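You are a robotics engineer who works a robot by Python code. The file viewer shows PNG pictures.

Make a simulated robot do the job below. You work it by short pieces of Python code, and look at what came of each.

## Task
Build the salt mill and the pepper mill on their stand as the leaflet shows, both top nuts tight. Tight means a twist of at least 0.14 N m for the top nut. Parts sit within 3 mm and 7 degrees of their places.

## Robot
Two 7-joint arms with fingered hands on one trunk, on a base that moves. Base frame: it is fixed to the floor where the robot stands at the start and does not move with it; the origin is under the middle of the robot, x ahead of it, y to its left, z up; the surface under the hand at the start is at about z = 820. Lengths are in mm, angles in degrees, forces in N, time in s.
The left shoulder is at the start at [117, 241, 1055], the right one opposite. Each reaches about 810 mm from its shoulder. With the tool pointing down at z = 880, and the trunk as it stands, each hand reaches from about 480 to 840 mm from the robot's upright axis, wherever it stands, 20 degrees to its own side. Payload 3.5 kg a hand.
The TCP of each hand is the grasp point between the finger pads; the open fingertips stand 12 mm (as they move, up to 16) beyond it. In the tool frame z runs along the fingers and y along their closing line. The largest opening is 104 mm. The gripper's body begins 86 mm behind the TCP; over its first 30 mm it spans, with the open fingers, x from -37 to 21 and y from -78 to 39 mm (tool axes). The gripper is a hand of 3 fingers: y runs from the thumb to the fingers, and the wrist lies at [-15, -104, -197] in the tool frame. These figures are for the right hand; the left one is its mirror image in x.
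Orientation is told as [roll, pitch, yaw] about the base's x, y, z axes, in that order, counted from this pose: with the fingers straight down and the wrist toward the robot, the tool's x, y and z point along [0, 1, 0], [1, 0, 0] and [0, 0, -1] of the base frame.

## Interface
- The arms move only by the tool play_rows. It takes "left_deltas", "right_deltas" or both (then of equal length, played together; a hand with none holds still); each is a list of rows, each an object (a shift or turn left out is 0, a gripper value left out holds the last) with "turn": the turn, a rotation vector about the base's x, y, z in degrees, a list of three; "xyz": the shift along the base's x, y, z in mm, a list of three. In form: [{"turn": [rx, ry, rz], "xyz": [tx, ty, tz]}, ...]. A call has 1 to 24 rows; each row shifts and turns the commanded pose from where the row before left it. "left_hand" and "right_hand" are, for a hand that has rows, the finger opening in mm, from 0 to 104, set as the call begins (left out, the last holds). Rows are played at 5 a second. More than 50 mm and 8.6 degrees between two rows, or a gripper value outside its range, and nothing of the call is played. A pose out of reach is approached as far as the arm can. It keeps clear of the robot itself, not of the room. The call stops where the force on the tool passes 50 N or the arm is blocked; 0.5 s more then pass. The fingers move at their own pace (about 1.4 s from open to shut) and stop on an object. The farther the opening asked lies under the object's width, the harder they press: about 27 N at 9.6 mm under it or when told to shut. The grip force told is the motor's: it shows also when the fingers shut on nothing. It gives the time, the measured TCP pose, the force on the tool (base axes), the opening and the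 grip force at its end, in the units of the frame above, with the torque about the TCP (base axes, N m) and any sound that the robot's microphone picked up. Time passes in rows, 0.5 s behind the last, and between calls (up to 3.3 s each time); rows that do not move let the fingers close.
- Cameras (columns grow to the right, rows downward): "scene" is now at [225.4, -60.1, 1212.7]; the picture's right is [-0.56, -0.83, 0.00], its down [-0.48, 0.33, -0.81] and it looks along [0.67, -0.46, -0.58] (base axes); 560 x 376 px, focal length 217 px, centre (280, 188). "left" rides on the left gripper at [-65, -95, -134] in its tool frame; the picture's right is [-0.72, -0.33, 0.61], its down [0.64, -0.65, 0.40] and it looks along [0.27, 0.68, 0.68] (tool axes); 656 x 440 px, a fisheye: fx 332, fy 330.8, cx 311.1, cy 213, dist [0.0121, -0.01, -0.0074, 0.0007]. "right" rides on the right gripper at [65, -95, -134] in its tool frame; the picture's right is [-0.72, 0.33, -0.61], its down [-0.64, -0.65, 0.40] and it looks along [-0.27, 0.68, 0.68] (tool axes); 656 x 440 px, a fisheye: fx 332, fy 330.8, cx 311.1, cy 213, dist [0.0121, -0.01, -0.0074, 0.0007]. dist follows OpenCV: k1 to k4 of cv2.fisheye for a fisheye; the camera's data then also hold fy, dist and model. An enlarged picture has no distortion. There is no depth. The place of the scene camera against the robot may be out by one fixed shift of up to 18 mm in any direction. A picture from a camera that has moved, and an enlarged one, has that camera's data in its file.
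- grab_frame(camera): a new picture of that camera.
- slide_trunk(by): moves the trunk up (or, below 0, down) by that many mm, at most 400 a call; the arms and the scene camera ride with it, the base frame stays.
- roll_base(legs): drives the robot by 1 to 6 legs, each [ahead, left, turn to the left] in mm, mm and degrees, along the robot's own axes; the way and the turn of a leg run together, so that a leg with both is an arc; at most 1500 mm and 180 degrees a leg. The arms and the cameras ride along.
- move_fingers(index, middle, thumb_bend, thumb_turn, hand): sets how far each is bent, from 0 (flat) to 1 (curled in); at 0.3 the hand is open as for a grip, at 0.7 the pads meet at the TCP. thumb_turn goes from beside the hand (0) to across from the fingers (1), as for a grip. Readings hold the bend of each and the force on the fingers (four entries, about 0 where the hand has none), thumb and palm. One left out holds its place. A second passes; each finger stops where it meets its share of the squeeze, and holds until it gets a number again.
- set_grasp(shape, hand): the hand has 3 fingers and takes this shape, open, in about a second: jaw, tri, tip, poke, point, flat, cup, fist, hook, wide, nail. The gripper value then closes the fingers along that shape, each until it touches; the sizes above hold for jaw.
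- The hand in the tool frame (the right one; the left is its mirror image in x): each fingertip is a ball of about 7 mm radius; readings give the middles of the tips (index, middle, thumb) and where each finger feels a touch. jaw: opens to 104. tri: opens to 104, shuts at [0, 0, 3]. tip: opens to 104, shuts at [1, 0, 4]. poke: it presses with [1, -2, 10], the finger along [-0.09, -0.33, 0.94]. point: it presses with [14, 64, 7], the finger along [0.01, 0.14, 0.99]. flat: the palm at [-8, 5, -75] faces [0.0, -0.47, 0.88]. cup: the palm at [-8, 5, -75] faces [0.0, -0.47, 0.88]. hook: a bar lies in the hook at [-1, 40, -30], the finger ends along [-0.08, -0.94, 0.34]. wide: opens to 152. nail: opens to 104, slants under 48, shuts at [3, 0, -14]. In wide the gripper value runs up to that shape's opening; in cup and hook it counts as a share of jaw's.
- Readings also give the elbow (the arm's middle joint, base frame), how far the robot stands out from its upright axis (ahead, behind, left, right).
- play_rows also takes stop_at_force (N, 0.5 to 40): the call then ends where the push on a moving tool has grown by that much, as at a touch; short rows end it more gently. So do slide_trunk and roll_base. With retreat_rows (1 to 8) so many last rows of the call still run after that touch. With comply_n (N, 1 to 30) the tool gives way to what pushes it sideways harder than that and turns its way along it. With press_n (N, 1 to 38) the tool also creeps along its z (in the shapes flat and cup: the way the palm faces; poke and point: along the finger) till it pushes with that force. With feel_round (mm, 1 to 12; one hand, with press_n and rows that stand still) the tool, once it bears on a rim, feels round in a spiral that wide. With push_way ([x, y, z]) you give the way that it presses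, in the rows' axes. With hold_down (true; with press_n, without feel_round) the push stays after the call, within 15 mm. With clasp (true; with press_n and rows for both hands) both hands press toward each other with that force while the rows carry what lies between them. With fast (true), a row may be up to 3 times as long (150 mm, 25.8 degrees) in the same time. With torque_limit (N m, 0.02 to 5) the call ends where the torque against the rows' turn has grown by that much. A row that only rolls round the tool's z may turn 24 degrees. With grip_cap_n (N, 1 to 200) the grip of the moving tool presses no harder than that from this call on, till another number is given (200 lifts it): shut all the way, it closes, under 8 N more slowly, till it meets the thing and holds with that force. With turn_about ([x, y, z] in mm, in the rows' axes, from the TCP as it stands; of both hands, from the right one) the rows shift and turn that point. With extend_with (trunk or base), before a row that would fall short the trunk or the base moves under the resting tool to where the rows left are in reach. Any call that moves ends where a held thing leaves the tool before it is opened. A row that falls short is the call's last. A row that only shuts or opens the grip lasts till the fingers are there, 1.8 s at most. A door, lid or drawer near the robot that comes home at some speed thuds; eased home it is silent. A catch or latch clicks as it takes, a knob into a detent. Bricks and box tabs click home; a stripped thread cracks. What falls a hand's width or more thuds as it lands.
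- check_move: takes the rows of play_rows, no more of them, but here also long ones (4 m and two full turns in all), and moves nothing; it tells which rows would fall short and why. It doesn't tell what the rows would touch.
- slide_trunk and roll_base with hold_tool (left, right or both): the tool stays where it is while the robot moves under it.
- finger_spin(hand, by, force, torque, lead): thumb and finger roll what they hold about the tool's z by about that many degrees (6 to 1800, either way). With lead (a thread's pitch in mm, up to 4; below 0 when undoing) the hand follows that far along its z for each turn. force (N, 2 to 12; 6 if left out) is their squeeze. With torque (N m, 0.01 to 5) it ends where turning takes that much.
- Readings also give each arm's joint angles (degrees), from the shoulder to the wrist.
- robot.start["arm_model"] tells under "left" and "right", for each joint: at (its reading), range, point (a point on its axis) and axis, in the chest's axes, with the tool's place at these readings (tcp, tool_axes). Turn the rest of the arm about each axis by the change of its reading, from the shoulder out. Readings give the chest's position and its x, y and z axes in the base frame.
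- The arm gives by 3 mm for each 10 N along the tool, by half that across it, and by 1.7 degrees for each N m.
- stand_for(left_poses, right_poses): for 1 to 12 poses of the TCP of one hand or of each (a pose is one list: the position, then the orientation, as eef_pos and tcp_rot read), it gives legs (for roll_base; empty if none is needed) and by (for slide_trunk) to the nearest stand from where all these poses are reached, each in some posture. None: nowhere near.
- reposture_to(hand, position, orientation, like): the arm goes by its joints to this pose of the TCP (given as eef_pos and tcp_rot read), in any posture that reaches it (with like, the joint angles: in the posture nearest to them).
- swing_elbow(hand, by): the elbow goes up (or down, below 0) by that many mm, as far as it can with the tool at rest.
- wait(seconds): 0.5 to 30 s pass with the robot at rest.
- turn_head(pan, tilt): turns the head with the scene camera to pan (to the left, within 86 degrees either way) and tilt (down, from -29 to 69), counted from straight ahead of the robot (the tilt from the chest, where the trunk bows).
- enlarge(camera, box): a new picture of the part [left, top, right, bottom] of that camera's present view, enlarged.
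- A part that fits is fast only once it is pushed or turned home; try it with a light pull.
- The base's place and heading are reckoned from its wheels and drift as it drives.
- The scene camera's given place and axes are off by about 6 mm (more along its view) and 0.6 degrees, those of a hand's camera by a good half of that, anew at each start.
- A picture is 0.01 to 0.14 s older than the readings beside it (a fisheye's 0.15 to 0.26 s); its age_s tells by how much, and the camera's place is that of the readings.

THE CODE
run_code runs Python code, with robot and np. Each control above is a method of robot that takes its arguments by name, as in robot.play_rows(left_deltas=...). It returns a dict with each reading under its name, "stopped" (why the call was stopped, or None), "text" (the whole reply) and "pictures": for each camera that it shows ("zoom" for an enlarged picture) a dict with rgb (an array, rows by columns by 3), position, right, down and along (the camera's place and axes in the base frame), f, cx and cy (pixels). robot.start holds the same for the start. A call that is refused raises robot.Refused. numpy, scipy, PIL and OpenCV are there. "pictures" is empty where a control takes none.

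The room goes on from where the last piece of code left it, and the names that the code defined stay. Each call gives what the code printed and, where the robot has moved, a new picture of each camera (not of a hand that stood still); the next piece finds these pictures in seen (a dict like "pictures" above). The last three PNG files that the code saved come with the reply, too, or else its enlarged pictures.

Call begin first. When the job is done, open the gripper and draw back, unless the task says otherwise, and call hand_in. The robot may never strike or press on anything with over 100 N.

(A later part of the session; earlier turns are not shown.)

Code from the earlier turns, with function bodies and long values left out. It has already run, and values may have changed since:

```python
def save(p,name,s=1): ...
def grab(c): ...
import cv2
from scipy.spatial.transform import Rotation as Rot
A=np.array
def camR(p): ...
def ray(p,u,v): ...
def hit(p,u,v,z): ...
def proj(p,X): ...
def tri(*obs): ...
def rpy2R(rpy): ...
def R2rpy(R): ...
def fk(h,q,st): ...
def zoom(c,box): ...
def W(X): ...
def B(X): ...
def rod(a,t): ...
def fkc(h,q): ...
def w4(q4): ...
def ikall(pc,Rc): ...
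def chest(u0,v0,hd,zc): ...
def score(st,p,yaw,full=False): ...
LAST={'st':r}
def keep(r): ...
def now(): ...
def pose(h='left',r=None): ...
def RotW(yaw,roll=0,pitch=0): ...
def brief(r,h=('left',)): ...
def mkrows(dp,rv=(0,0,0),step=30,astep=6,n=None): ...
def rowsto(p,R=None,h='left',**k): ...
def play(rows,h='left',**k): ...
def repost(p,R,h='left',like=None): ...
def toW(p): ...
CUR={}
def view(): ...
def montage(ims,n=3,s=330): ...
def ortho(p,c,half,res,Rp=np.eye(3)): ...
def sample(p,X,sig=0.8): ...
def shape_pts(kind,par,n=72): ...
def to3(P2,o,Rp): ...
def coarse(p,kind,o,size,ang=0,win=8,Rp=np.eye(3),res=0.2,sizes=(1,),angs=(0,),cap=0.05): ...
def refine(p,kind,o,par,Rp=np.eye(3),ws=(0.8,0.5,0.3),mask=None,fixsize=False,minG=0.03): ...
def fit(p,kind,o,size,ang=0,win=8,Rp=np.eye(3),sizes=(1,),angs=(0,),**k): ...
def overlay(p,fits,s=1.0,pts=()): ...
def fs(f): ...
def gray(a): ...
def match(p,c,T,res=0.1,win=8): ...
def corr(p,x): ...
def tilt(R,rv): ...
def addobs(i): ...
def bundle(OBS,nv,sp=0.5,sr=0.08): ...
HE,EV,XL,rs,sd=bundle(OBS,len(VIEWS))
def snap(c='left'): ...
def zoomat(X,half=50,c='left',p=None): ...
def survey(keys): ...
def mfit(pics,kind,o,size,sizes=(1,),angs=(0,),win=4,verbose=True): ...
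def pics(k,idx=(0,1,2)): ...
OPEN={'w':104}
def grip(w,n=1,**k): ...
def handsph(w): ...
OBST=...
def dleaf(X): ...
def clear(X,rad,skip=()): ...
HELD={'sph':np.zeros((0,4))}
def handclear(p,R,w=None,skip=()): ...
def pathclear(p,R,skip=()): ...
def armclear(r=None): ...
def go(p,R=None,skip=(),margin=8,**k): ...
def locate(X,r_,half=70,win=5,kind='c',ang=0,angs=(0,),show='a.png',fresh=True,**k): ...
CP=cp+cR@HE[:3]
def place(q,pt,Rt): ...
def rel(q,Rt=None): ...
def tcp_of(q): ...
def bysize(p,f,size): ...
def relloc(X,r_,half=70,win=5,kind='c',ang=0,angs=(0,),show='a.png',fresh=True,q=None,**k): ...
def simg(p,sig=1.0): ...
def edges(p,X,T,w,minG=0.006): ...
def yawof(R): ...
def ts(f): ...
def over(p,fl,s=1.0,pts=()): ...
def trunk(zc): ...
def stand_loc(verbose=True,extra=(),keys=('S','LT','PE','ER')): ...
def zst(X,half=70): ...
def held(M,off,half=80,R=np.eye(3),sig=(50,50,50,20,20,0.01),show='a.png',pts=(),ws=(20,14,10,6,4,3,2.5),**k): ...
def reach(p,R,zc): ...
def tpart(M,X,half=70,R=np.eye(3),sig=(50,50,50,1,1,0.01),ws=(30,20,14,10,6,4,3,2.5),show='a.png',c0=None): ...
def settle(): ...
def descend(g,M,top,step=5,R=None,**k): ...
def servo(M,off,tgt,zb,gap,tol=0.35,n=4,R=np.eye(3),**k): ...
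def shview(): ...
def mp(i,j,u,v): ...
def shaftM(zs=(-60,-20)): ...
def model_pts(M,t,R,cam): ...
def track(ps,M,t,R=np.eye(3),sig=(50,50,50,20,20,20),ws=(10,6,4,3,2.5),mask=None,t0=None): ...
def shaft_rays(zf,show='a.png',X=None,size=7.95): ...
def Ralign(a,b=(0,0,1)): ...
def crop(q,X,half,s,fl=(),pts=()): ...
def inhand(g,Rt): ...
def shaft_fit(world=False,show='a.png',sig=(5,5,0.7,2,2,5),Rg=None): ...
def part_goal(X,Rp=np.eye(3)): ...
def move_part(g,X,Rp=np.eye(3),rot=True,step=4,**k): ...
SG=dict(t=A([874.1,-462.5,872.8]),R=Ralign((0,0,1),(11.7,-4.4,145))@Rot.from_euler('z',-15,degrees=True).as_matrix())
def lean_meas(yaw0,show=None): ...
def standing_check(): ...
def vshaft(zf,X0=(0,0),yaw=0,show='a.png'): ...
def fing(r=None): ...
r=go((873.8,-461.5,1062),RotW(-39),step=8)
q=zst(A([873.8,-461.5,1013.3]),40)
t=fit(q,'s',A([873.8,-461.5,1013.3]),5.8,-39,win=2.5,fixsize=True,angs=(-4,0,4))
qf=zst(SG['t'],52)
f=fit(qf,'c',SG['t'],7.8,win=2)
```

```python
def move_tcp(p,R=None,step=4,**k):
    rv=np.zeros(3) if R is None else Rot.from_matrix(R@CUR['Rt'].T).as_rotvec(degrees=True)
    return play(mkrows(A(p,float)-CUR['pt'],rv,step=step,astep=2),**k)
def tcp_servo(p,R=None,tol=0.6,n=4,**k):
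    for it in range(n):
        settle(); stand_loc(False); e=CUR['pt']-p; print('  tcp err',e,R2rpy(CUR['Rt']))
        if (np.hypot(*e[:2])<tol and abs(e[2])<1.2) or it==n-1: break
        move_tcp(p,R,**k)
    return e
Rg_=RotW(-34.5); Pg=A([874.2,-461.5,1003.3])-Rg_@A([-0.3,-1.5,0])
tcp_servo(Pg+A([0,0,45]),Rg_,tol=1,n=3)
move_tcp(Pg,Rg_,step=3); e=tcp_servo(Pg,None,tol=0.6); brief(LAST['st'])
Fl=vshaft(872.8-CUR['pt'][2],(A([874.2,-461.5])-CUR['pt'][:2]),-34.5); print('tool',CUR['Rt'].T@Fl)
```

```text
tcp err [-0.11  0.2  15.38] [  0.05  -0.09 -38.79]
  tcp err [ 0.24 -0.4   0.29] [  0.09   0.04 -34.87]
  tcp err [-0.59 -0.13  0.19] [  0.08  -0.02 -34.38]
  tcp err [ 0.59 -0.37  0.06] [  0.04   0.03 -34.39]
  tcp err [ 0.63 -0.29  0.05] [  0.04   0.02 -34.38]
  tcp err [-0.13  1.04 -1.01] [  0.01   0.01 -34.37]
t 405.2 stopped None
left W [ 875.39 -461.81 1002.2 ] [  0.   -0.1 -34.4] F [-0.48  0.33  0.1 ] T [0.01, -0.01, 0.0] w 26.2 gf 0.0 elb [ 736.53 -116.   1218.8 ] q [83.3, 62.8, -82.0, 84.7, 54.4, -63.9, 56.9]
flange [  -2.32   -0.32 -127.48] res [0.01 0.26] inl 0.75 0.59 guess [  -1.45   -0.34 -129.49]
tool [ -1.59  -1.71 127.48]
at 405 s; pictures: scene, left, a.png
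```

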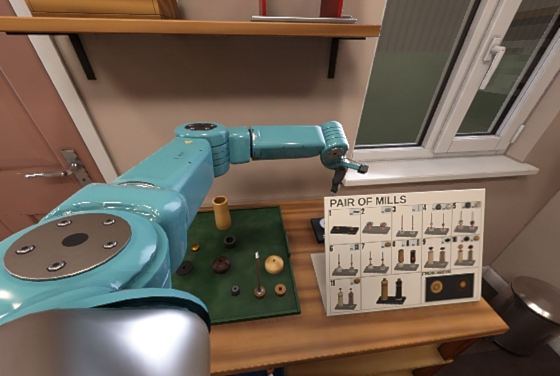

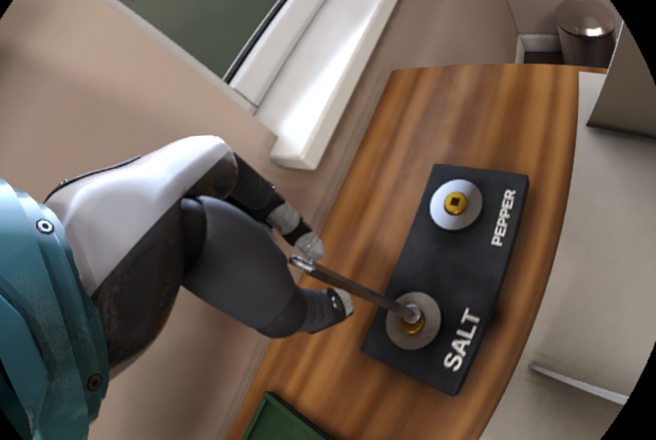

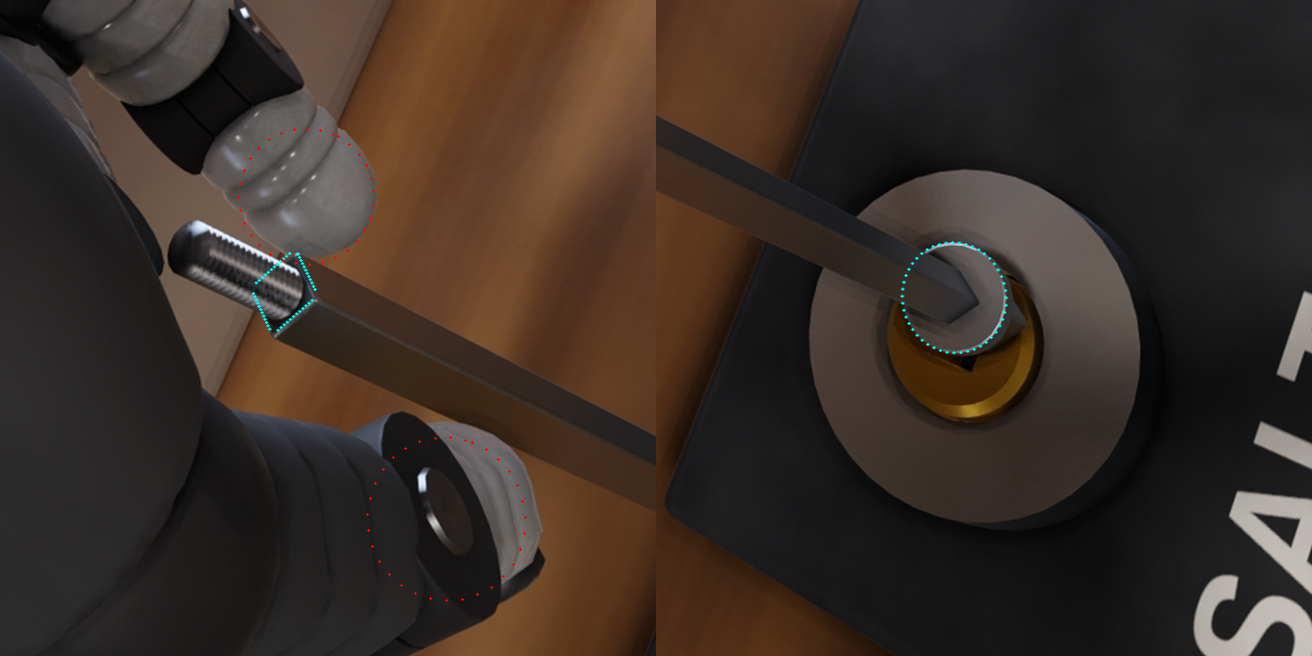

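```python
for it in range(3):
    play(mkrows((-0.45,-0.65,0),n=1)); settle(); stand_loc(False); t_=CUR['Rt'].T@(A([874.0,-461.5,872.8])-CUR['pt']); print(t_)
    if abs(t_[0]+0.2)<0.7: break
r=grip(0,1,grip_cap_n=10); OPEN['w']=5; settle(); fing(); OBST.pop('stS')
stand_loc(False); pt,Rt=CUR['pt'],CUR['Rt']
IH=dict(t=Rt.T@(A([874.0,-461.5,872.8])-pt),R=Rt.T@Rot.from_euler('z',-34.5,degrees=True).as_matrix())
r=play(mkrows((0,0,7),step=2)); settle(); fing()
def shaft_fit(show='a.png',win=4):
    stand_loc(False); pt,Rt=CUR['pt'],CUR['Rt']; t=pt+Rt@IH['t'];R=Rt@IH['R']; c=R.T@(A(CUR['left']['position'])-t); sx,sy=np.sign(c[:2])
    qs=[zst(t+R[:,2]*z_,52) for z_ in (132,70,0)]
    f=fit(qs[2],'c',t,7.9,win=win); d=f['c']-t; R=Ralign(R[:,2],R[:,2]*125-d)@R
    MF=[('c',7.9,0,'all'),('bar',5.7,8,105,40),('sil',2.45,143,2.45,152),('l',(3*sx,2.3,0),(3*sx,-2.3,0),20),('l',(2.3,3*sy,0),(-2.3,3*sy,0),20),('l',(4*sx,3.3,-16.5),(4*sx,-3.3,-16.5),20),('l',(3.3,4*sy,-16.5),(-3.3,4*sy,-16.5),20)]
    g=track(qs,MF,f['c'],R,sig=(3,3,0.3,1,1,3),ws=(8,6,4,3,2.5)); print('drift',d,ts(g),'top tool',Rt.T@(g['t']+127*g['R'][:,2]-pt))
    IH.update(t=Rt.T@(g['t']-pt),R=Rt.T@g['R']); CUR['qs']=qs
    if show: save(np.hstack([over(qs[0],[g]),cv2.resize(crop(qs[2],g['t']+A([0,0,-8]),110,3,[g]),(656,656))]),show)
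    return g
g=shaft_fit()
```

```text
[  0.46  -0.48 129.56]
w 4.7 gf 10.3 [[-0.8, 9.0, 4.3], [8.1, -4.2, -57.1], [0.4, -7.3, 2.3]] [7.6, 0.1, 0.0, 0.0, 7.6, 0.0] F [ 0.   0.  -0.1]
w 4.8 gf 9.8 [[-0.8, 9.0, 4.3], [7.9, -3.0, -59.1], [0.4, -7.3, 2.3]] [7.6, 0.0, 0.0, 0.1, 7.6, 0.1] F [-0.48  0.33 -0.1 ]
drift [-1.07  3.88  0.  ] t [ 873.88 -456.34  880.55] axis-lean(u,v) [ 0.82 -1.35] yaw -21.1 inl 0.21 rms 0.34 sd [0.12 0.02 0.28 0.03 0.2  0.53] top tool [ 1.48 -0.81  2.48]
at 411 s; pictures: scene, left, a.png
```

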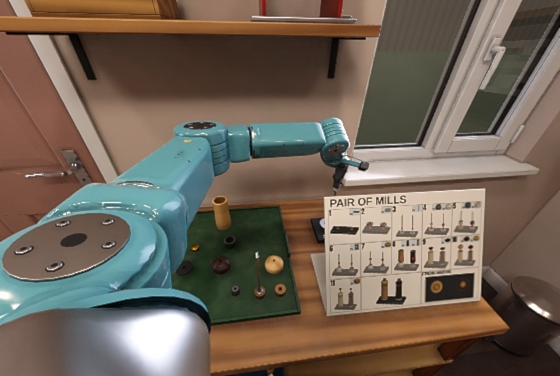

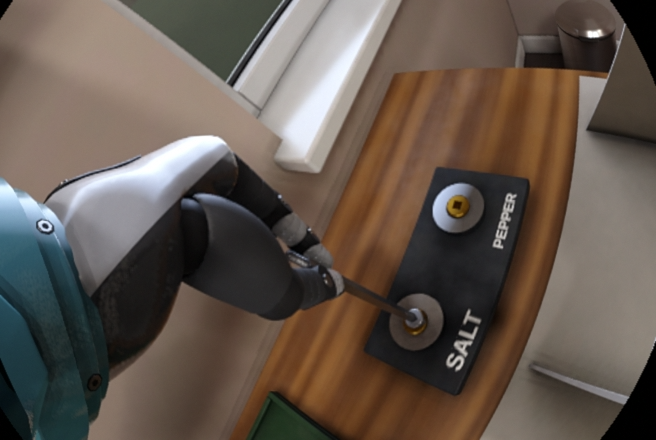

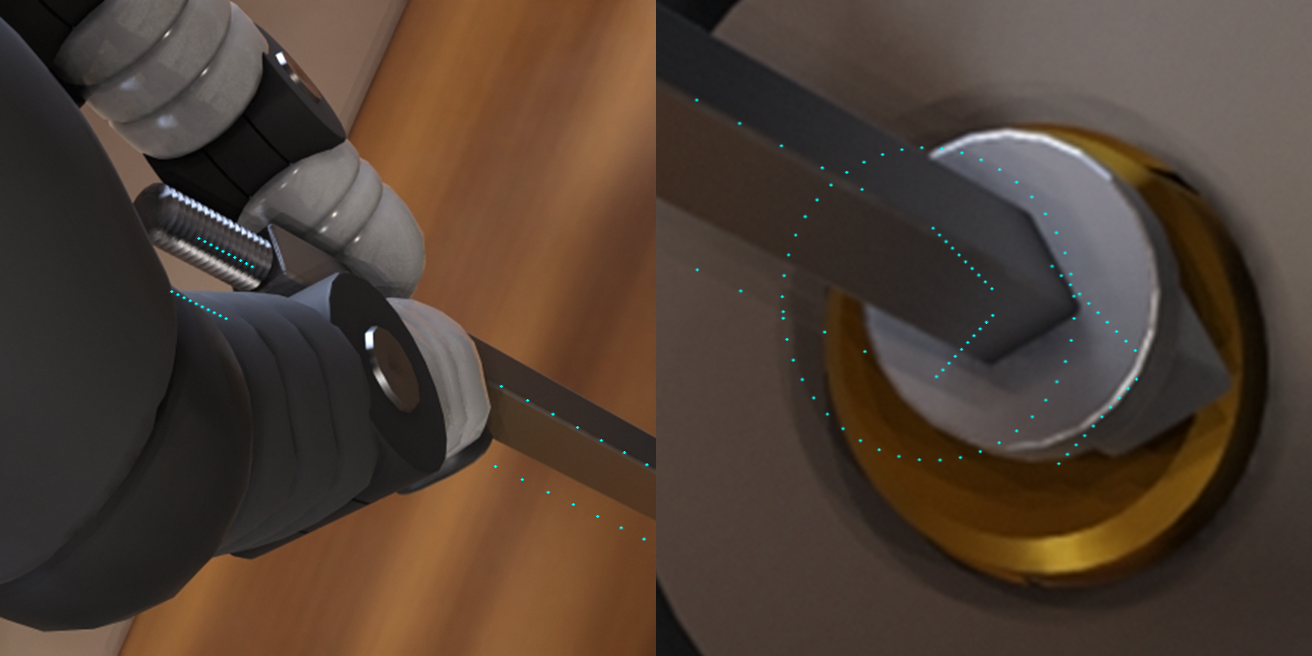

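```python
def escore(ps,M,t,R):
    s=0;n=0
    for p in ps:
        L,T=model_pts(M,t,R,A(p['position'])); X=t+L@R.T; uv=proj(p,X); tv=proj(p,X+0.05*T@R.T)-uv; tv/=np.linalg.norm(tv,axis=1)[:,None]
        if '_g' not in p:
            I=simg(p,1.6); p['_g']=(cv2.Sobel(I,cv2.CV_32F,1,0)/8,cv2.Sobel(I,cv2.CV_32F,0,1)/8)
        gx,gy=p['_g']; H,Wd=gx.shape[:2]; ij=np.floor(uv).astype(int); ok=(ij[:,0]>=0)&(ij[:,0]<Wd)&(ij[:,1]>=0)&(ij[:,1]<H); ij=ij[ok];tv=tv[ok]
        a=gx[ij[:,1],ij[:,0]];b=gy[ij[:,1],ij[:,0]]
        gn=np.linalg.norm(-a*tv[:,1:2]+b*tv[:,0:1],axis=1); gt=np.linalg.norm(a*tv[:,0:1]+b*tv[:,1:2],axis=1)
        s+=np.sqrt(np.clip(gn-gt,0,0.02)).sum(); n+=len(X)
    return s
def shaftM(R,t):
    c=R.T@(A(CUR['left']['position'])-t); sx,sy=np.sign(c[:2])
    return [('c',7.9,0,'all'),('l',(3*sx,2.3,0),(3*sx,-2.3,0),20),('l',(2.3,3*sy,0),(-2.3,3*sy,0),20),('l',(4*sx,3.3,-16.5),(4*sx,-3.3,-16.5),20),('l',(3.3,4*sy,-16.5),(-3.3,4*sy,-16.5),20),('bar',5.7,8,105,40),('sil',2.45,143,2.45,152)]
def shaft_fit(show='a.png',win=2,loc=True):
    if loc: stand_loc(False)
    pt,Rt=CUR['pt'],CUR['Rt']; t=pt+Rt@IH['t'];R=Rt@IH['R']; MF=shaftM(R,t)
    qs=[zst(t+R[:,2]*z_,52) for z_ in (132,70,0)]
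    gr=np.arange(-win,win+.01,0.25); _,d=max(((escore(qs[2:],MF[:3],t+A([a,b,0]),R),(a,b,0)) for a in gr for b in gr)); d=A(d)
    t=t+d; R=Ralign(R[:,2],R[:,2]*125-d)@R
    _,s_=max((escore(qs[:2],MF[5:],t,Ralign(R[:,2],R[:,2]*125+s_*Rt[:,1])@R),s_) for s_ in np.arange(-win*.6,win*.6+.01,0.15)); R=Ralign(R[:,2],R[:,2]*125+s_*Rt[:,1])@R
    g=track(qs,MF,t,R,sig=(1,1,0.3,.5,.5,3),ws=(6,4,3,2.5)); print('drift',d,ts(g),'top tool',Rt.T@(g['t']+127*g['R'][:,2]-pt))
    IH.update(t=Rt.T@(g['t']-pt),R=Rt.T@g['R']); CUR['qs']=qs
    if show: save(np.hstack([over(qs[0],[g]),cv2.resize(crop(qs[2],g['t']+A([0,0,-8]),110,3,[g]),(656,656))]),show)
    return g
IH=dict(t=A([0.4,-0.5,129.5]),R=RotW(0).T@np.eye(3))
g=shaft_fit(win=8); g=shaft_fit(win=1.5,show='b.png')
```

```text
drift [-5.25  1.5   0.  ] t [ 870.05 -458.77  880.82] axis-lean(u,v) [ 3.16 -1.47] yaw -36.7 inl 0.48 rms 0.39 sd [0.11 0.01 0.26 0.03 0.12 0.48] top tool [0.01 1.82 2.39]
drift [0. 0. 0.] t [ 869.9  -458.78  881.16] axis-lean(u,v) [ 3.12 -1.46] yaw -36.8 inl 0.48 rms 0.39 sd [0.11 0.01 0.26 0.03 0.11 0.47] top tool [-0.09  1.63  2.05]
at 411 s; pictures: a.png, b.png
```

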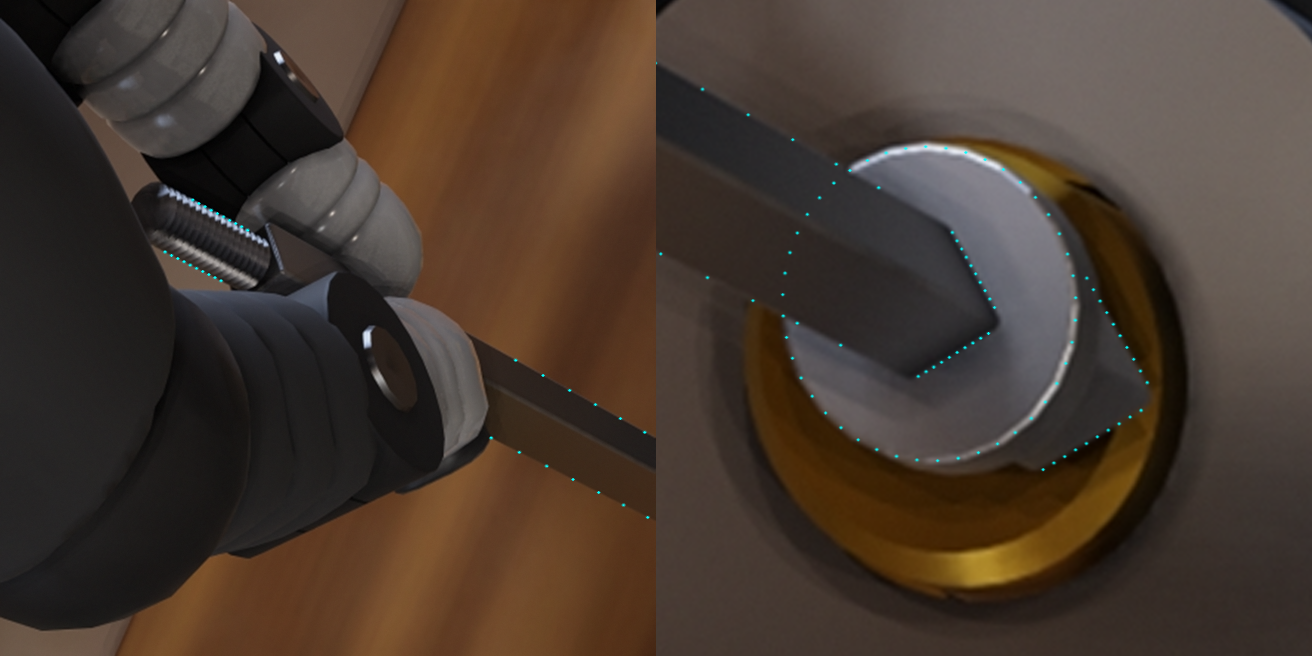

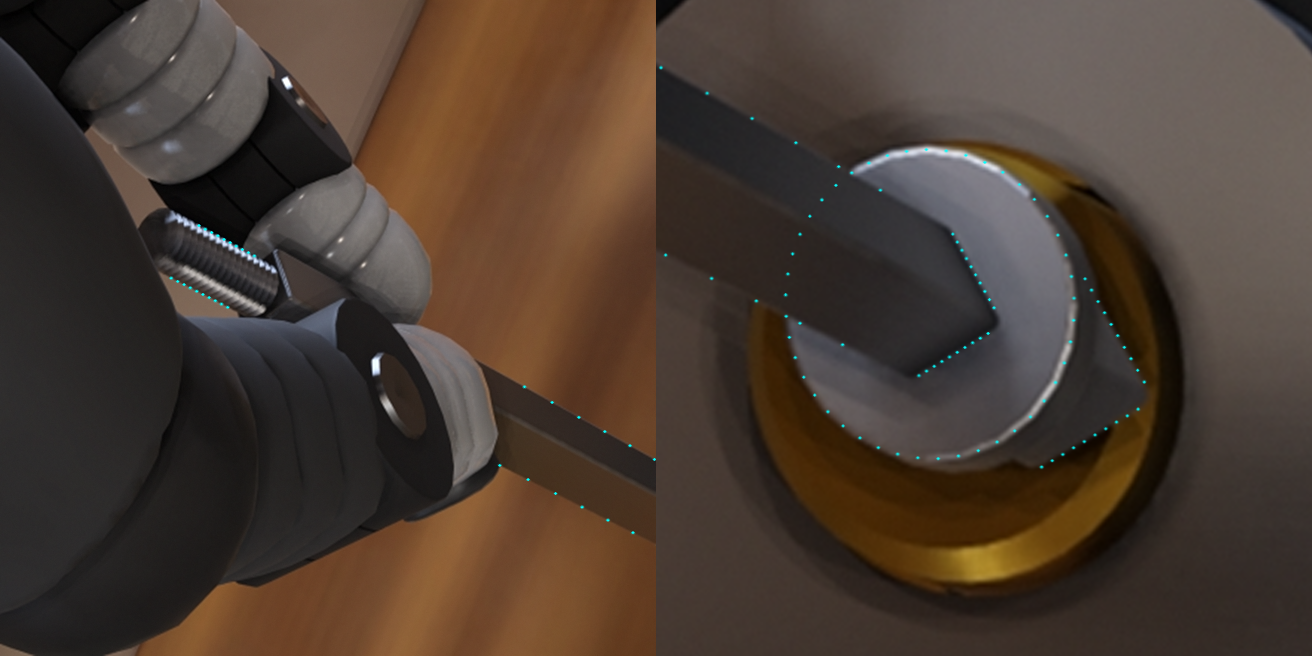

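```python
def RZ(a): return Rot.from_euler('z',a,degrees=True).as_matrix()
HELD['sph']=A([list(IH['t']+IH['R'][:,2]*z_)+[8] for z_ in range(-10,120,15)])
play(mkrows((0,0,10),step=3))
p_,R_=part_goal(XL['salt']+A([0,0,16.5+14]),RZ(-90)); print(p_,R2rpy(R_))
r=go(p_,R_,step=5,astep=3); brief(r); fing()
def shaft_servo(sock,Rp,gap=2.0,tol=0.3,n=7):
    for it in range(n):
        settle(); g=shaft_fit(win=3 if it==0 else 1.5); e=g['t']-16.5*g['R'][:,2]-sock; rv=Rot.from_matrix(Rp@g['R'].T).as_rotvec(degrees=True); print('   foot err',e,'rot',rv)
        if g['inl']<0.35: raise RuntimeError('bad fit')
        if (np.hypot(*e[:2])<tol and abs(e[2]-gap)<1 and np.abs(rv[:2]).max()<0.8 and abs(rv[2])<1.5) or it==n-1: break
        big=np.abs(rv[:2]).max()>0.6 or abs(rv[2])>1.2
        if big: move_part(g,sock+A([0,0,16.5+gap+2]),Rp)
        else: play(mkrows(-(e-A([0,0,gap]))*(0.7 if np.linalg.norm(e[:2])<1 else 1),step=3))
    return g,e
g,e=shaft_servo(XL['salt'],RZ(-90))
```

```text
[ 878.77 -454.56 1015.73] [  0.58  -3.39 -87.57]
t 415.9 stopped None
left W [ 877.68 -453.24 1017.1 ] [  0.4  -3.5 -87.4] F [-0.4   0.15  0.2 ] T [0.05, 0.01, -0.01] w 5.5 gf 10.1 elb [ 737.73 -101.53 1212.4 ] q [79.4, 65.5, -73.7, 68.0, 102.3, -52.6, -31.0]
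w 5.5 gf 10.1 [[-0.7, 7.5, 2.8], [7.9, -3.0, -59.1], [-1.6, -7.1, 3.4]] [8.4, 0.1, 0.0, 0.1, 8.4, 0.1] F [-0.4   0.15  0.2 ]
drift [-1. -2.  0.] t [ 878.6  -458.52  887.37] axis-lean(u,v) [0.2  1.71] yaw -86.7 inl 0.48 rms 0.43 sd [0.07 0.1  0.27 0.09 0.06 0.47] top tool [-0.57  0.09  1.82]
   foot err [-0.23 -2.7  14.6 ] rot [ 1.71 -0.25 -3.34]
drift [0.   0.25 0.  ] t [ 879.67 -455.25  877.29] axis-lean(u,v) [0.03 0.02] yaw -91.2 inl 0.47 rms 0.44 sd [0.06 0.1  0.27 0.1  0.07 0.51] top tool [-0.75 -0.18  1.56]
   foot err [0.89 1.05 4.51] rot [ 0.02 -0.03  1.22]
drift [-1.25  0.25  0.  ] t [ 877.43 -457.1   877.2 ] axis-lean(u,v) [0.55 0.19] yaw -89.7 inl 0.48 rms 0.39 sd [0.06 0.1  0.27 0.08 0.06 0.45] top tool [-0.85 -0.34  1.32]
   foot err [-1.49 -0.85  4.43] rot [ 0.19 -0.55 -0.29]
drift [0.25 0.5  0.  ] t [ 878.76 -455.97  875.06] axis-lean(u,v) [ 0.53 -0.  ] yaw -89.2 inl 0.46 rms 0.43 sd [0.06 0.1  0.27 0.09 0.06 0.46] top tool [-0.75 -0.18  1.05]
   foot err [-0.17  0.34  2.28] rot [-0.01 -0.53 -0.81]
drift [0.25 0.25 0.  ] t [ 880.2  -456.23  874.74] axis-lean(u,v) [0.31 0.1 ] yaw -94.2 inl 0.52 rms 0.41 sd [0.06 0.1  0.26 0.09 0.07 0.5 ] top tool [-0.78 -0.36  0.7 ]
   foot err [1.34 0.05 1.97] rot [ 0.11 -0.31  4.22]
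drift [-0.25  0.25  0.  ] t [ 878.54 -455.68  876.68] axis-lean(u,v) [-0.14 -0.25] yaw -89.2 inl 0.48 rms 0.43 sd [0.07 0.09 0.26 0.09 0.07 0.51] top tool [-0.68  0.08  0.61]
   foot err [-0.19  0.7   3.91] rot [-0.24  0.14 -0.84]
drift [-0.75  0.5   0.  ] t [ 877.82 -456.64  875.32] axis-lean(u,v) [ 0.06 -0.33] yaw -88.6 inl 0.48 rms 0.42 sd [0.07 0.09 0.26 0.09 0.07 0.48] top tool [-0.72  0.16  0.48]
   foot err [-0.96 -0.23  2.55] rot [-0.33 -0.05 -1.4 ]
at 425 s; pictures: scene, left, a.png
```

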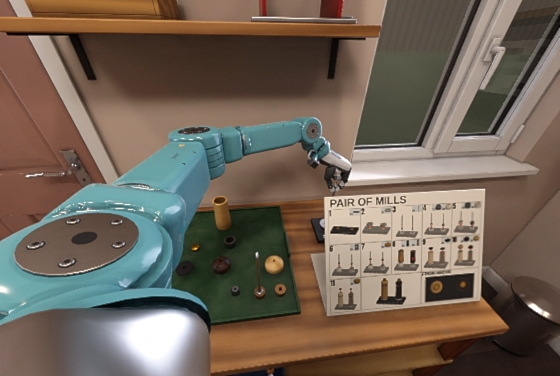

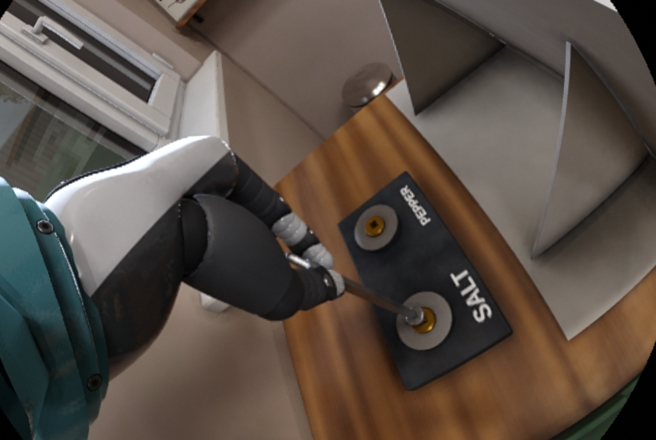

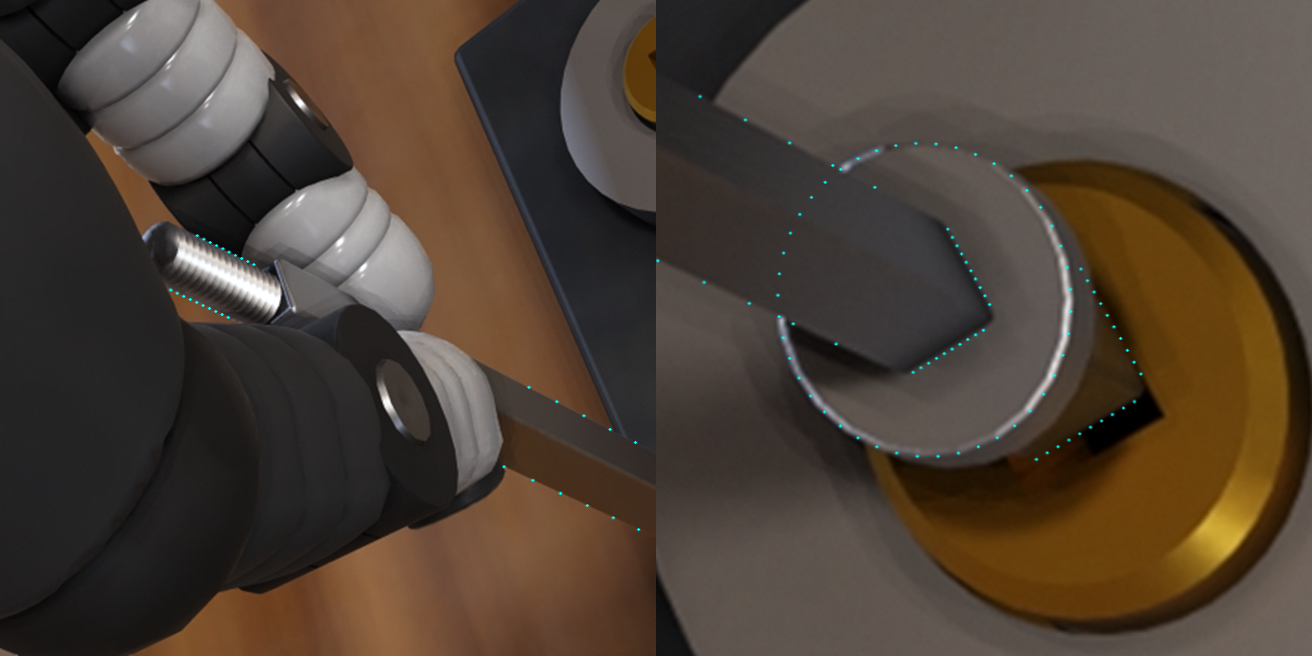

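```python
def shaft_fit(show='a.png',win=2,loc=True,verbose=False):
    if loc: stand_loc(False)
    pt,Rt=CUR['pt'],CUR['Rt']
    IH['t']=CP+(IH['t']-CP)*(IH['z']-CP[2])/(IH['t'][2]-CP[2])
    t=pt+Rt@IH['t'];R=Rt@IH['R']; MF=shaftM(R,t)
    qs=[zst(t+R[:,2]*z_,52) for z_ in (132,70,0)]
    gr=np.arange(-win,win+.01,0.25); _,d=max(((escore(qs[2:],MF[:3],t+A([a,b,0]),R),(a,b,0)) for a in gr for b in gr)); d=A(d)
    t=t+d; R=Ralign(R[:,2],R[:,2]*125-d)@R
    _,s_=max((escore(qs[:2],MF[5:],t,Ralign(R[:,2],R[:,2]*125+s_*Rt[:,1])@R),s_) for s_ in np.arange(-win*.6,win*.6+.01,0.15)); R=Ralign(R[:,2],R[:,2]*125+s_*Rt[:,1])@R
    g=track(qs,MF,t,R,sig=(1,1,0.02,.3,.3,0.7),ws=(6,4,3,2.5))
    if verbose: print('drift',d,ts(g),'top tool',Rt.T@(g['t']+127*g['R'][:,2]-pt))
    IH.update(t=Rt.T@(g['t']-pt),R=Rt.T@g['R']); CUR['qs']=qs
    if show: save(np.hstack([over(qs[0],[g]),cv2.resize(crop(qs[2],g['t']+A([0,0,-8]),110,3,[g]),(656,656))]),show)
    return g
IH['z']=129.3
def Fz(r=None): return W((r or LAST['st'])['left_force'])
def shaft_insert(sock,n=14,tol=0.4):
    for it in range(n):
        settle(); g=shaft_fit(); e=g['t']-16.5*g['R'][:,2]-sock
        print('foot',e,'lean',np.degrees(g['R'][:2,2]),'yaw %.1f inl %.2f'%(yawof(g['R']),g['inl']),'F',Fz())
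        if g['inl']<0.3: raise RuntimeError('bad fit')
        if e[2]<-2.2: return g,e
        if Fz()[2]>1.3 or e[2]<0.3 and np.hypot(*e[:2])>tol: play(mkrows((-e[0]*0.3,-e[1]*0.3,1.5),n=1)); print('  up')
        elif np.hypot(*e[:2])<tol: play(mkrows((0,0,-e[2]-3.5),step=0.7),stop_at_force=2); print('  down')
        else: play(mkrows((-e[0]*0.7,-e[1]*0.7,-(e[2]-1.3)*0.7),n=1))
    return g,e
g,e=shaft_insert(XL['salt'])
```

```text
foot [-0.27 -0.97  0.68] lean [-0.05 -0.13] yaw -89.0 inl 0.46 F [-0.39  0.59 -0.2 ]
foot [ 0.37 -0.12  1.59] lean [-0.06 -0.15] yaw -88.6 inl 0.47 F [ 0.79 -0.51 -0.2 ]
  down
foot [ 0.01 -0.18 -2.61] lean [ 0.26 -0.54] yaw -88.0 inl 0.38 F [-0.28 -0.35 -0.3 ]
at 430 s; pictures: scene, left, a.png
```

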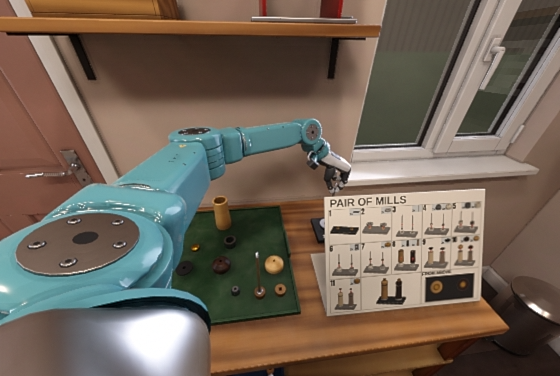

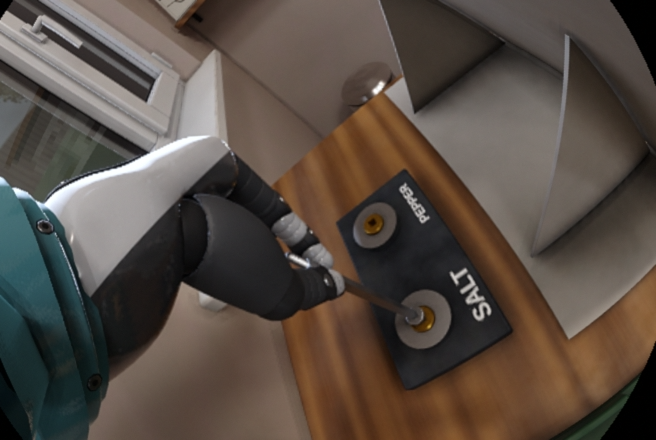

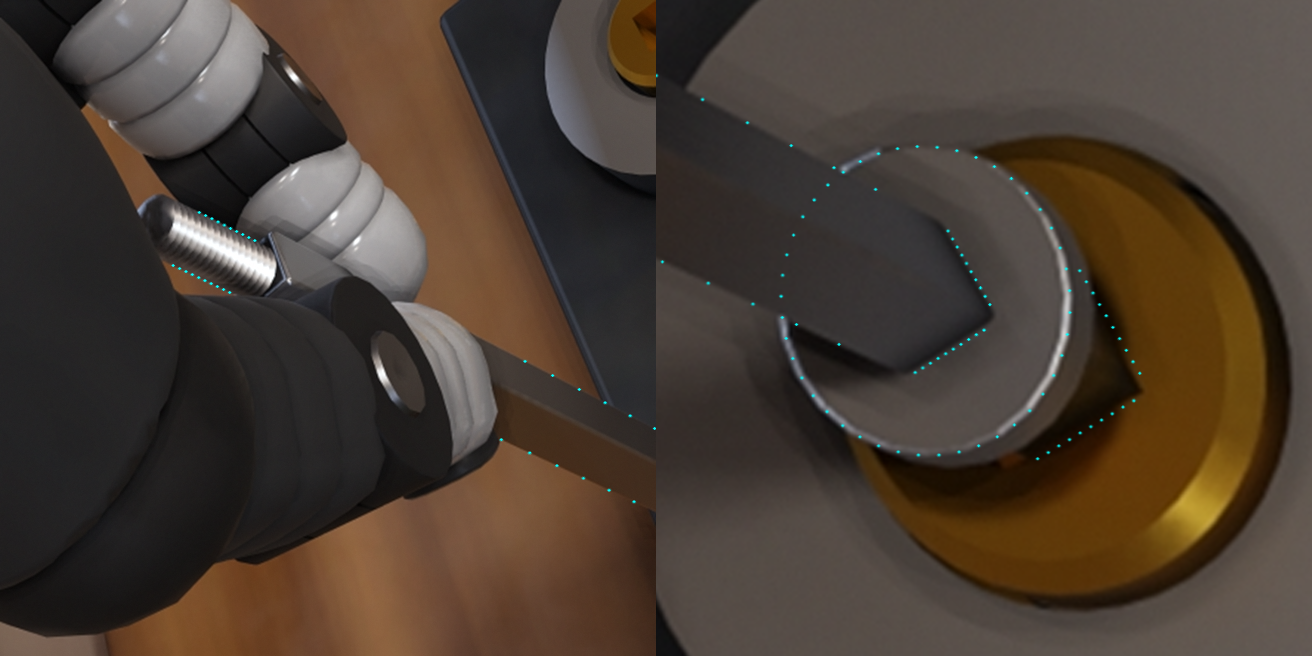

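```python
r=play(mkrows((0,0,-14),step=1),stop_at_force=3); settle(); fing(); stand_loc(False); print('flange z',(CUR['pt']+CUR['Rt']@IH['t']))
if (CUR['pt']+CUR['Rt']@IH['t'])[2]<860.5:
    r=grip(24,6); fing(); HELD['sph']=np.zeros((0,4))
    play(mkrows((0,0,45),step=5)); settle()
    def seated(sock,show='a.png',zf=859.3):
        stand_loc(False); t=A([sock[0],sock[1],zf]); qs=[zst(t+A([0,0,z_]),45) for z_ in (143,70,0)]
        M=[('c',7.9,0,'all'),('bar',5.7,8,135,40),('sil',2.45,143,2.45,153)]+shaftM(np.eye(3),t)[1:3]
        g=track(qs,M,t,sig=(.5,.5,0.02,.5,.5,2),ws=(16,10,6,4,3,2.5)); print(ts(g),'tip',g['t']+153.7*g['R'][:,2])
        if show: save(np.hstack([over(qs[0],[g],pts=[g['t']+z_*g['R'][:,2] for z_ in (140.5,153.7)]),over(qs[2],[g])]),show)
        return g
    g=seated(XL['salt'])
```

```text
!! stopped in row 14 (left hand): the force on the tool changed by as much as was asked; the commanded pose now lies on the row's line, as far along as the tool got []
w 5.7 gf 10.2 [[-1.6, 8.1, 2.8], [7.9, -3.0, -59.1], [-1.0, -7.2, 2.1]] [8.5, 0.1, 0.0, 0.0, 8.4, 0.1] F [0.22 1.65 0.4 ]
flange z [ 879.04 -457.19  858.25]
w 25.3 gf 0.0 [[-1.2, 18.8, 4.1], [8.6, -3.2, -48.0], [-0.1, -18.7, 3.0]] [0.0, 0.1, 0.0, 0.1, 0.0, 0.0] F [ 0.49 -0.1   1.  ]
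t [ 878.97 -456.52  859.3 ] axis-lean(u,v) [-0.17  0.13] yaw 2.1 inl 0.47 rms 0.42 sd [0.02 0.02 0.02 0.18 0.13 0.68] tip [ 878.53 -456.16 1013.  ]
at 439 s; pictures: scene, left, a.png
```

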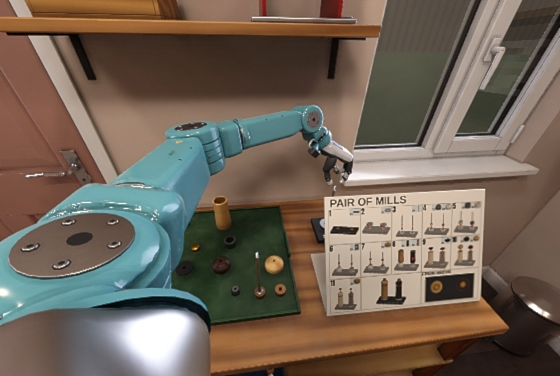

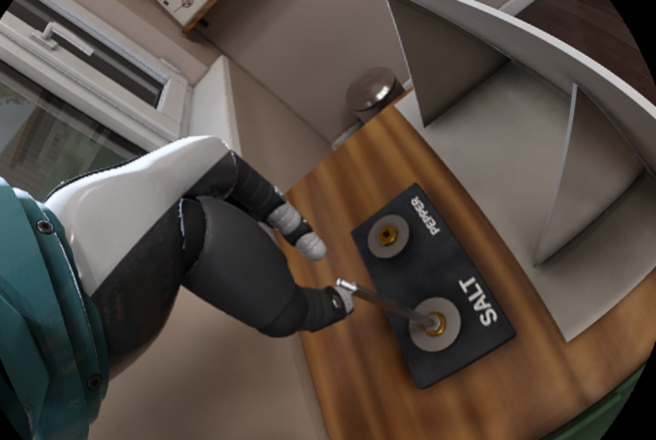

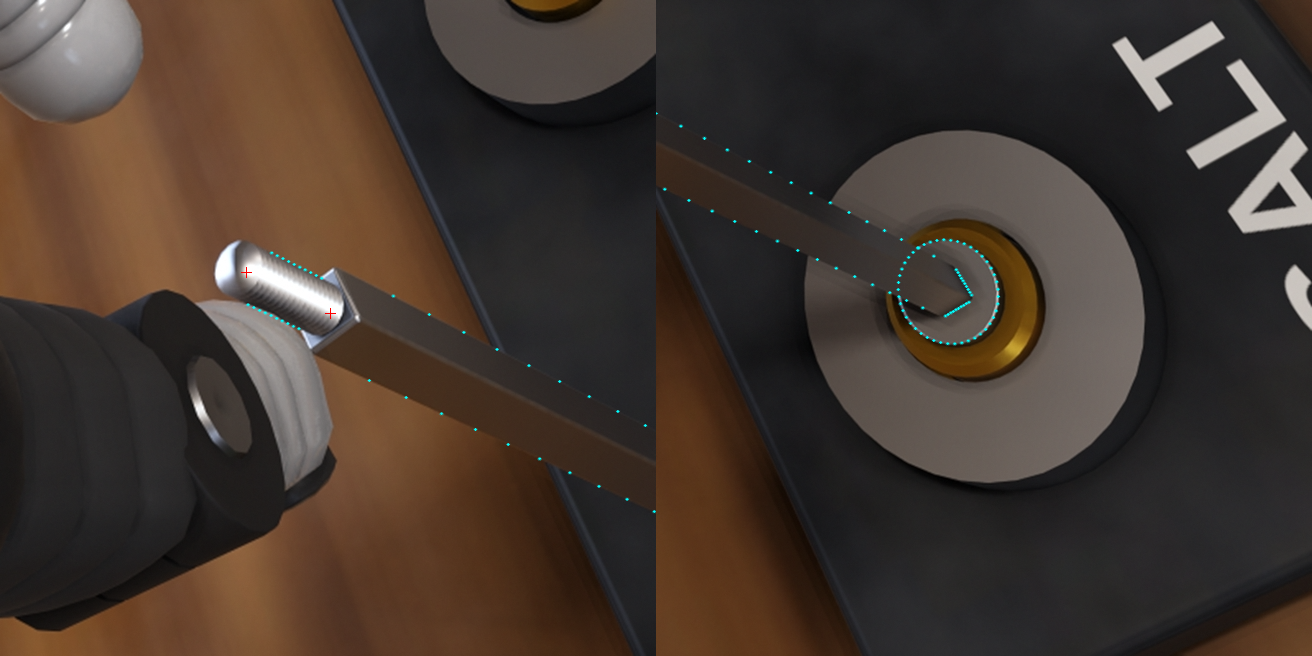

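```python
OBST['shS']=(878.8,-456.3,4.5,1017); OBST['rS']=(878.8,-456.3,27,857); OBST['rP']=(879.8,-576.4,27,857)
r=go((878,-440,1060),RotW(-88),step=15); r=go((860,-280,1065),RotW(-88)); r=trunk(1370)
r=go((720,-200,1060),RotW(-90)); r=go((657,-204.5,1035),RotW(-90),step=15); settle()
Fl=vshaft(848-pose()[0][2],show=None)
r=play(mkrows((Fl[0],Fl[1],-15),step=5)+mkrows((0,0,Fl[2]+130+15),step=4),stop_at_force=3); r=settle(); brief(r)
for it in range(4):
    Fl=vshaft(-130)
    if np.hypot(Fl[0]+0.3,Fl[1])<0.8: break
    play(mkrows((0.7*(Fl[0]+0.3),0.7*Fl[1],0),n=1)); settle()
```

```text
flange [   1.86    3.08 -187.57] res [0.02 0.01] inl 0.84 0.59 guess [   1.93    2.99 -187.9 ]
t 452.4 stopped None
left W [ 657.04 -202.27  977.9 ] [ -0.2   0.  -90.5] F [ 0.14  0.18 -0.8 ] T [0.03, -0.03, 0.0] w 25.2 gf 0.1 elb [ 672.18  102.7  1372.2 ] q [67.8, 102.3, -116.6, 126.0, 42.8, -11.4, 20.8]
flange [  -0.18   -1.55 -128.25] res [-0.07 -0.05] inl 0.83 0.57 guess [   0.23   -2.21 -130.  ]
flange [  -1.16   -0.85 -128.3 ] res [-0.31 -0.19] inl 0.81 0.69 guess [  -0.76   -1.49 -130.  ]
flange [  -0.24    0.43 -128.63] res [0.02 0.01] inl 0.82 0.64 guess [   0.08   -0.08 -130.  ]
at 455 s; pictures: scene, right, left, a.png
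```

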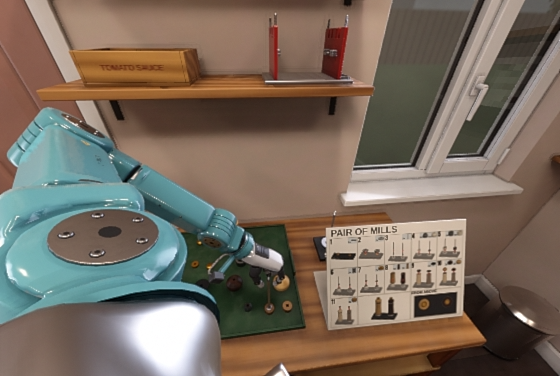

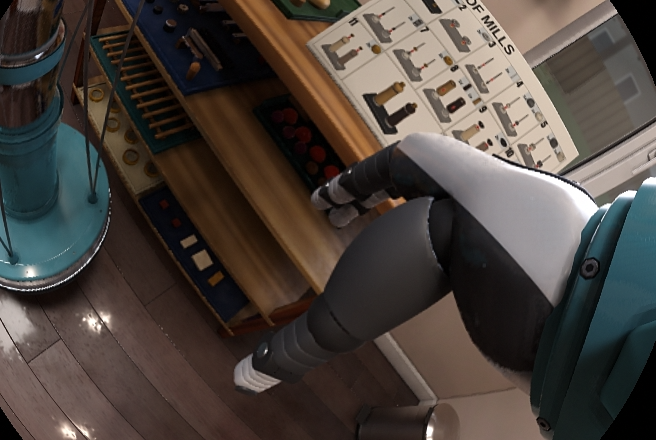

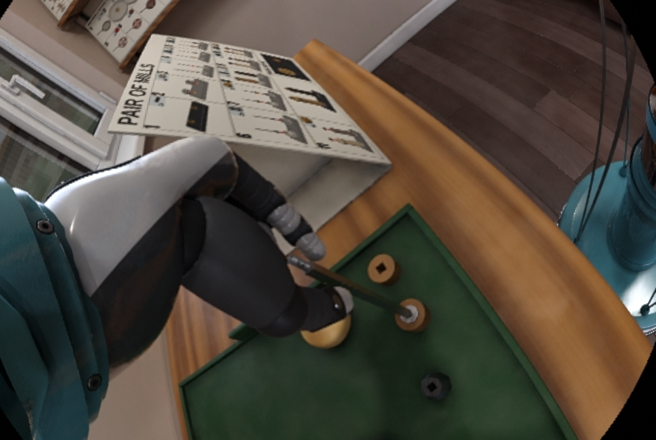

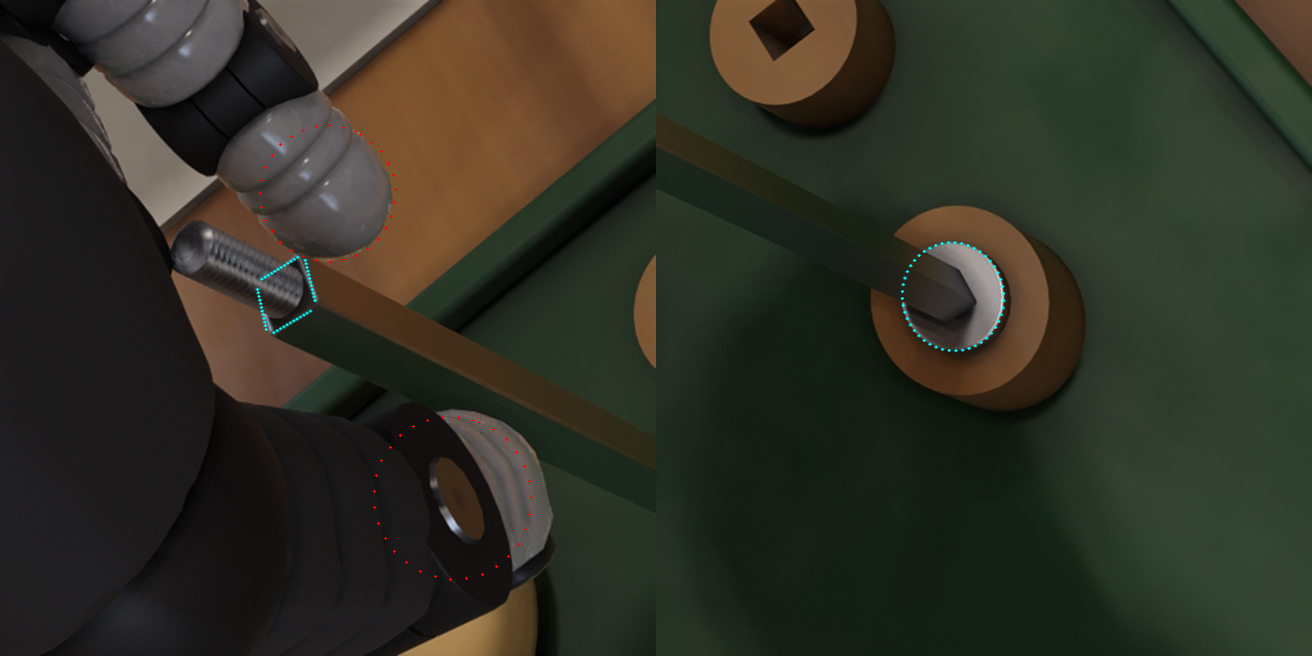

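```python
r=grip(0,1,grip_cap_n=10); OPEN['w']=5; settle(); fing()
Rt=pose()[1]; IH=dict(t=A([0,-0.5,129.]),R=Rt.T@np.eye(3),z=129.0); OBST.pop('sh1')
r=play(mkrows((0,0,24),step=2),stop_at_force=4); r=play(mkrows((0,0,55),step=10)); fing()
HELD['sph']=A([list(IH['t']+IH['R'][:,2]*z_)+[8] for z_ in range(-10,120,15)])
OBST['h1']=(658,-204.3,14,846);OBST['h2']=(658.7,-259,14,846)
r=go((860,-290,1060),RotW(-90),step=20); r=trunk(1140); brief(r)
r=go((840,-400,1060),step=15); r=go((840,-520,1060),step=15); r=go((878,-574,1025),step=10); brief(r); print(armclear()); fing()
settle(); g=shaft_fit(win=10,verbose=True)
```

```text
w 4.8 gf 10.3 [[-1.2, 7.0, 3.9], [9.4, -4.0, -56.2], [-0.1, -9.4, 2.2]] [8.5, 0.1, 0.0, 0.0, 8.3, 0.1] F [ 0.38 -0.82  0.2 ]
w 4.8 gf 10.6 [[-1.2, 7.0, 3.9], [8.6, -2.8, -58.1], [-0.1, -9.4, 2.2]] [8.1, 0.1, 0.0, 0.0, 8.1, 0.0] F [-0.83  0.83  0.1 ]
t 468.6 stopped None
left W [ 859.02 -288.05 1061.3 ] [  0.3   0.1 -90. ] F [-0.14 -0.18 -0.8 ] T [0.03, 0.01, -0.01] w 4.1 gf 9.6 elb [ 713.59   23.59 1155.3 ] q [86.5, 96.4, -54.8, 92.4, 111.1, -78.8, -29.8]
t 474.6 stopped None
left W [ 879.28 -574.97 1022.9 ] [  0.1   0.1 -90.1] F [-0.09 -0.04 -1.7 ] T [-0.03, 0.05, 0.03] w 4.1 gf 9.9 elb [ 719.13 -266.56 1149.4 ] q [98.8, 38.5, -55.1, 36.6, 81.9, -77.5, -34.4]
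(np.float64(42.36732376256596), 'leaf')
w 4.1 gf 9.9 [[-0.6, 7.2, 4.1], [8.6, -2.8, -58.1], [0.5, -9.2, 2.7]] [8.1, 0.0, 0.0, 0.0, 8.1, 0.0] F [-0.09 -0.04 -1.7 ]
drift [-0.25  7.25  0.  ] t [ 881.33 -567.79  894.61] axis-lean(u,v) [-0.39 -2.8 ] yaw -1.5 inl 0.49 rms 0.43 sd [0.02 0.02 0.02 0.09 0.07 0.42] top tool [-0.75 -1.32  2.15]
at 475 s; pictures: scene, right, left, a.png
```

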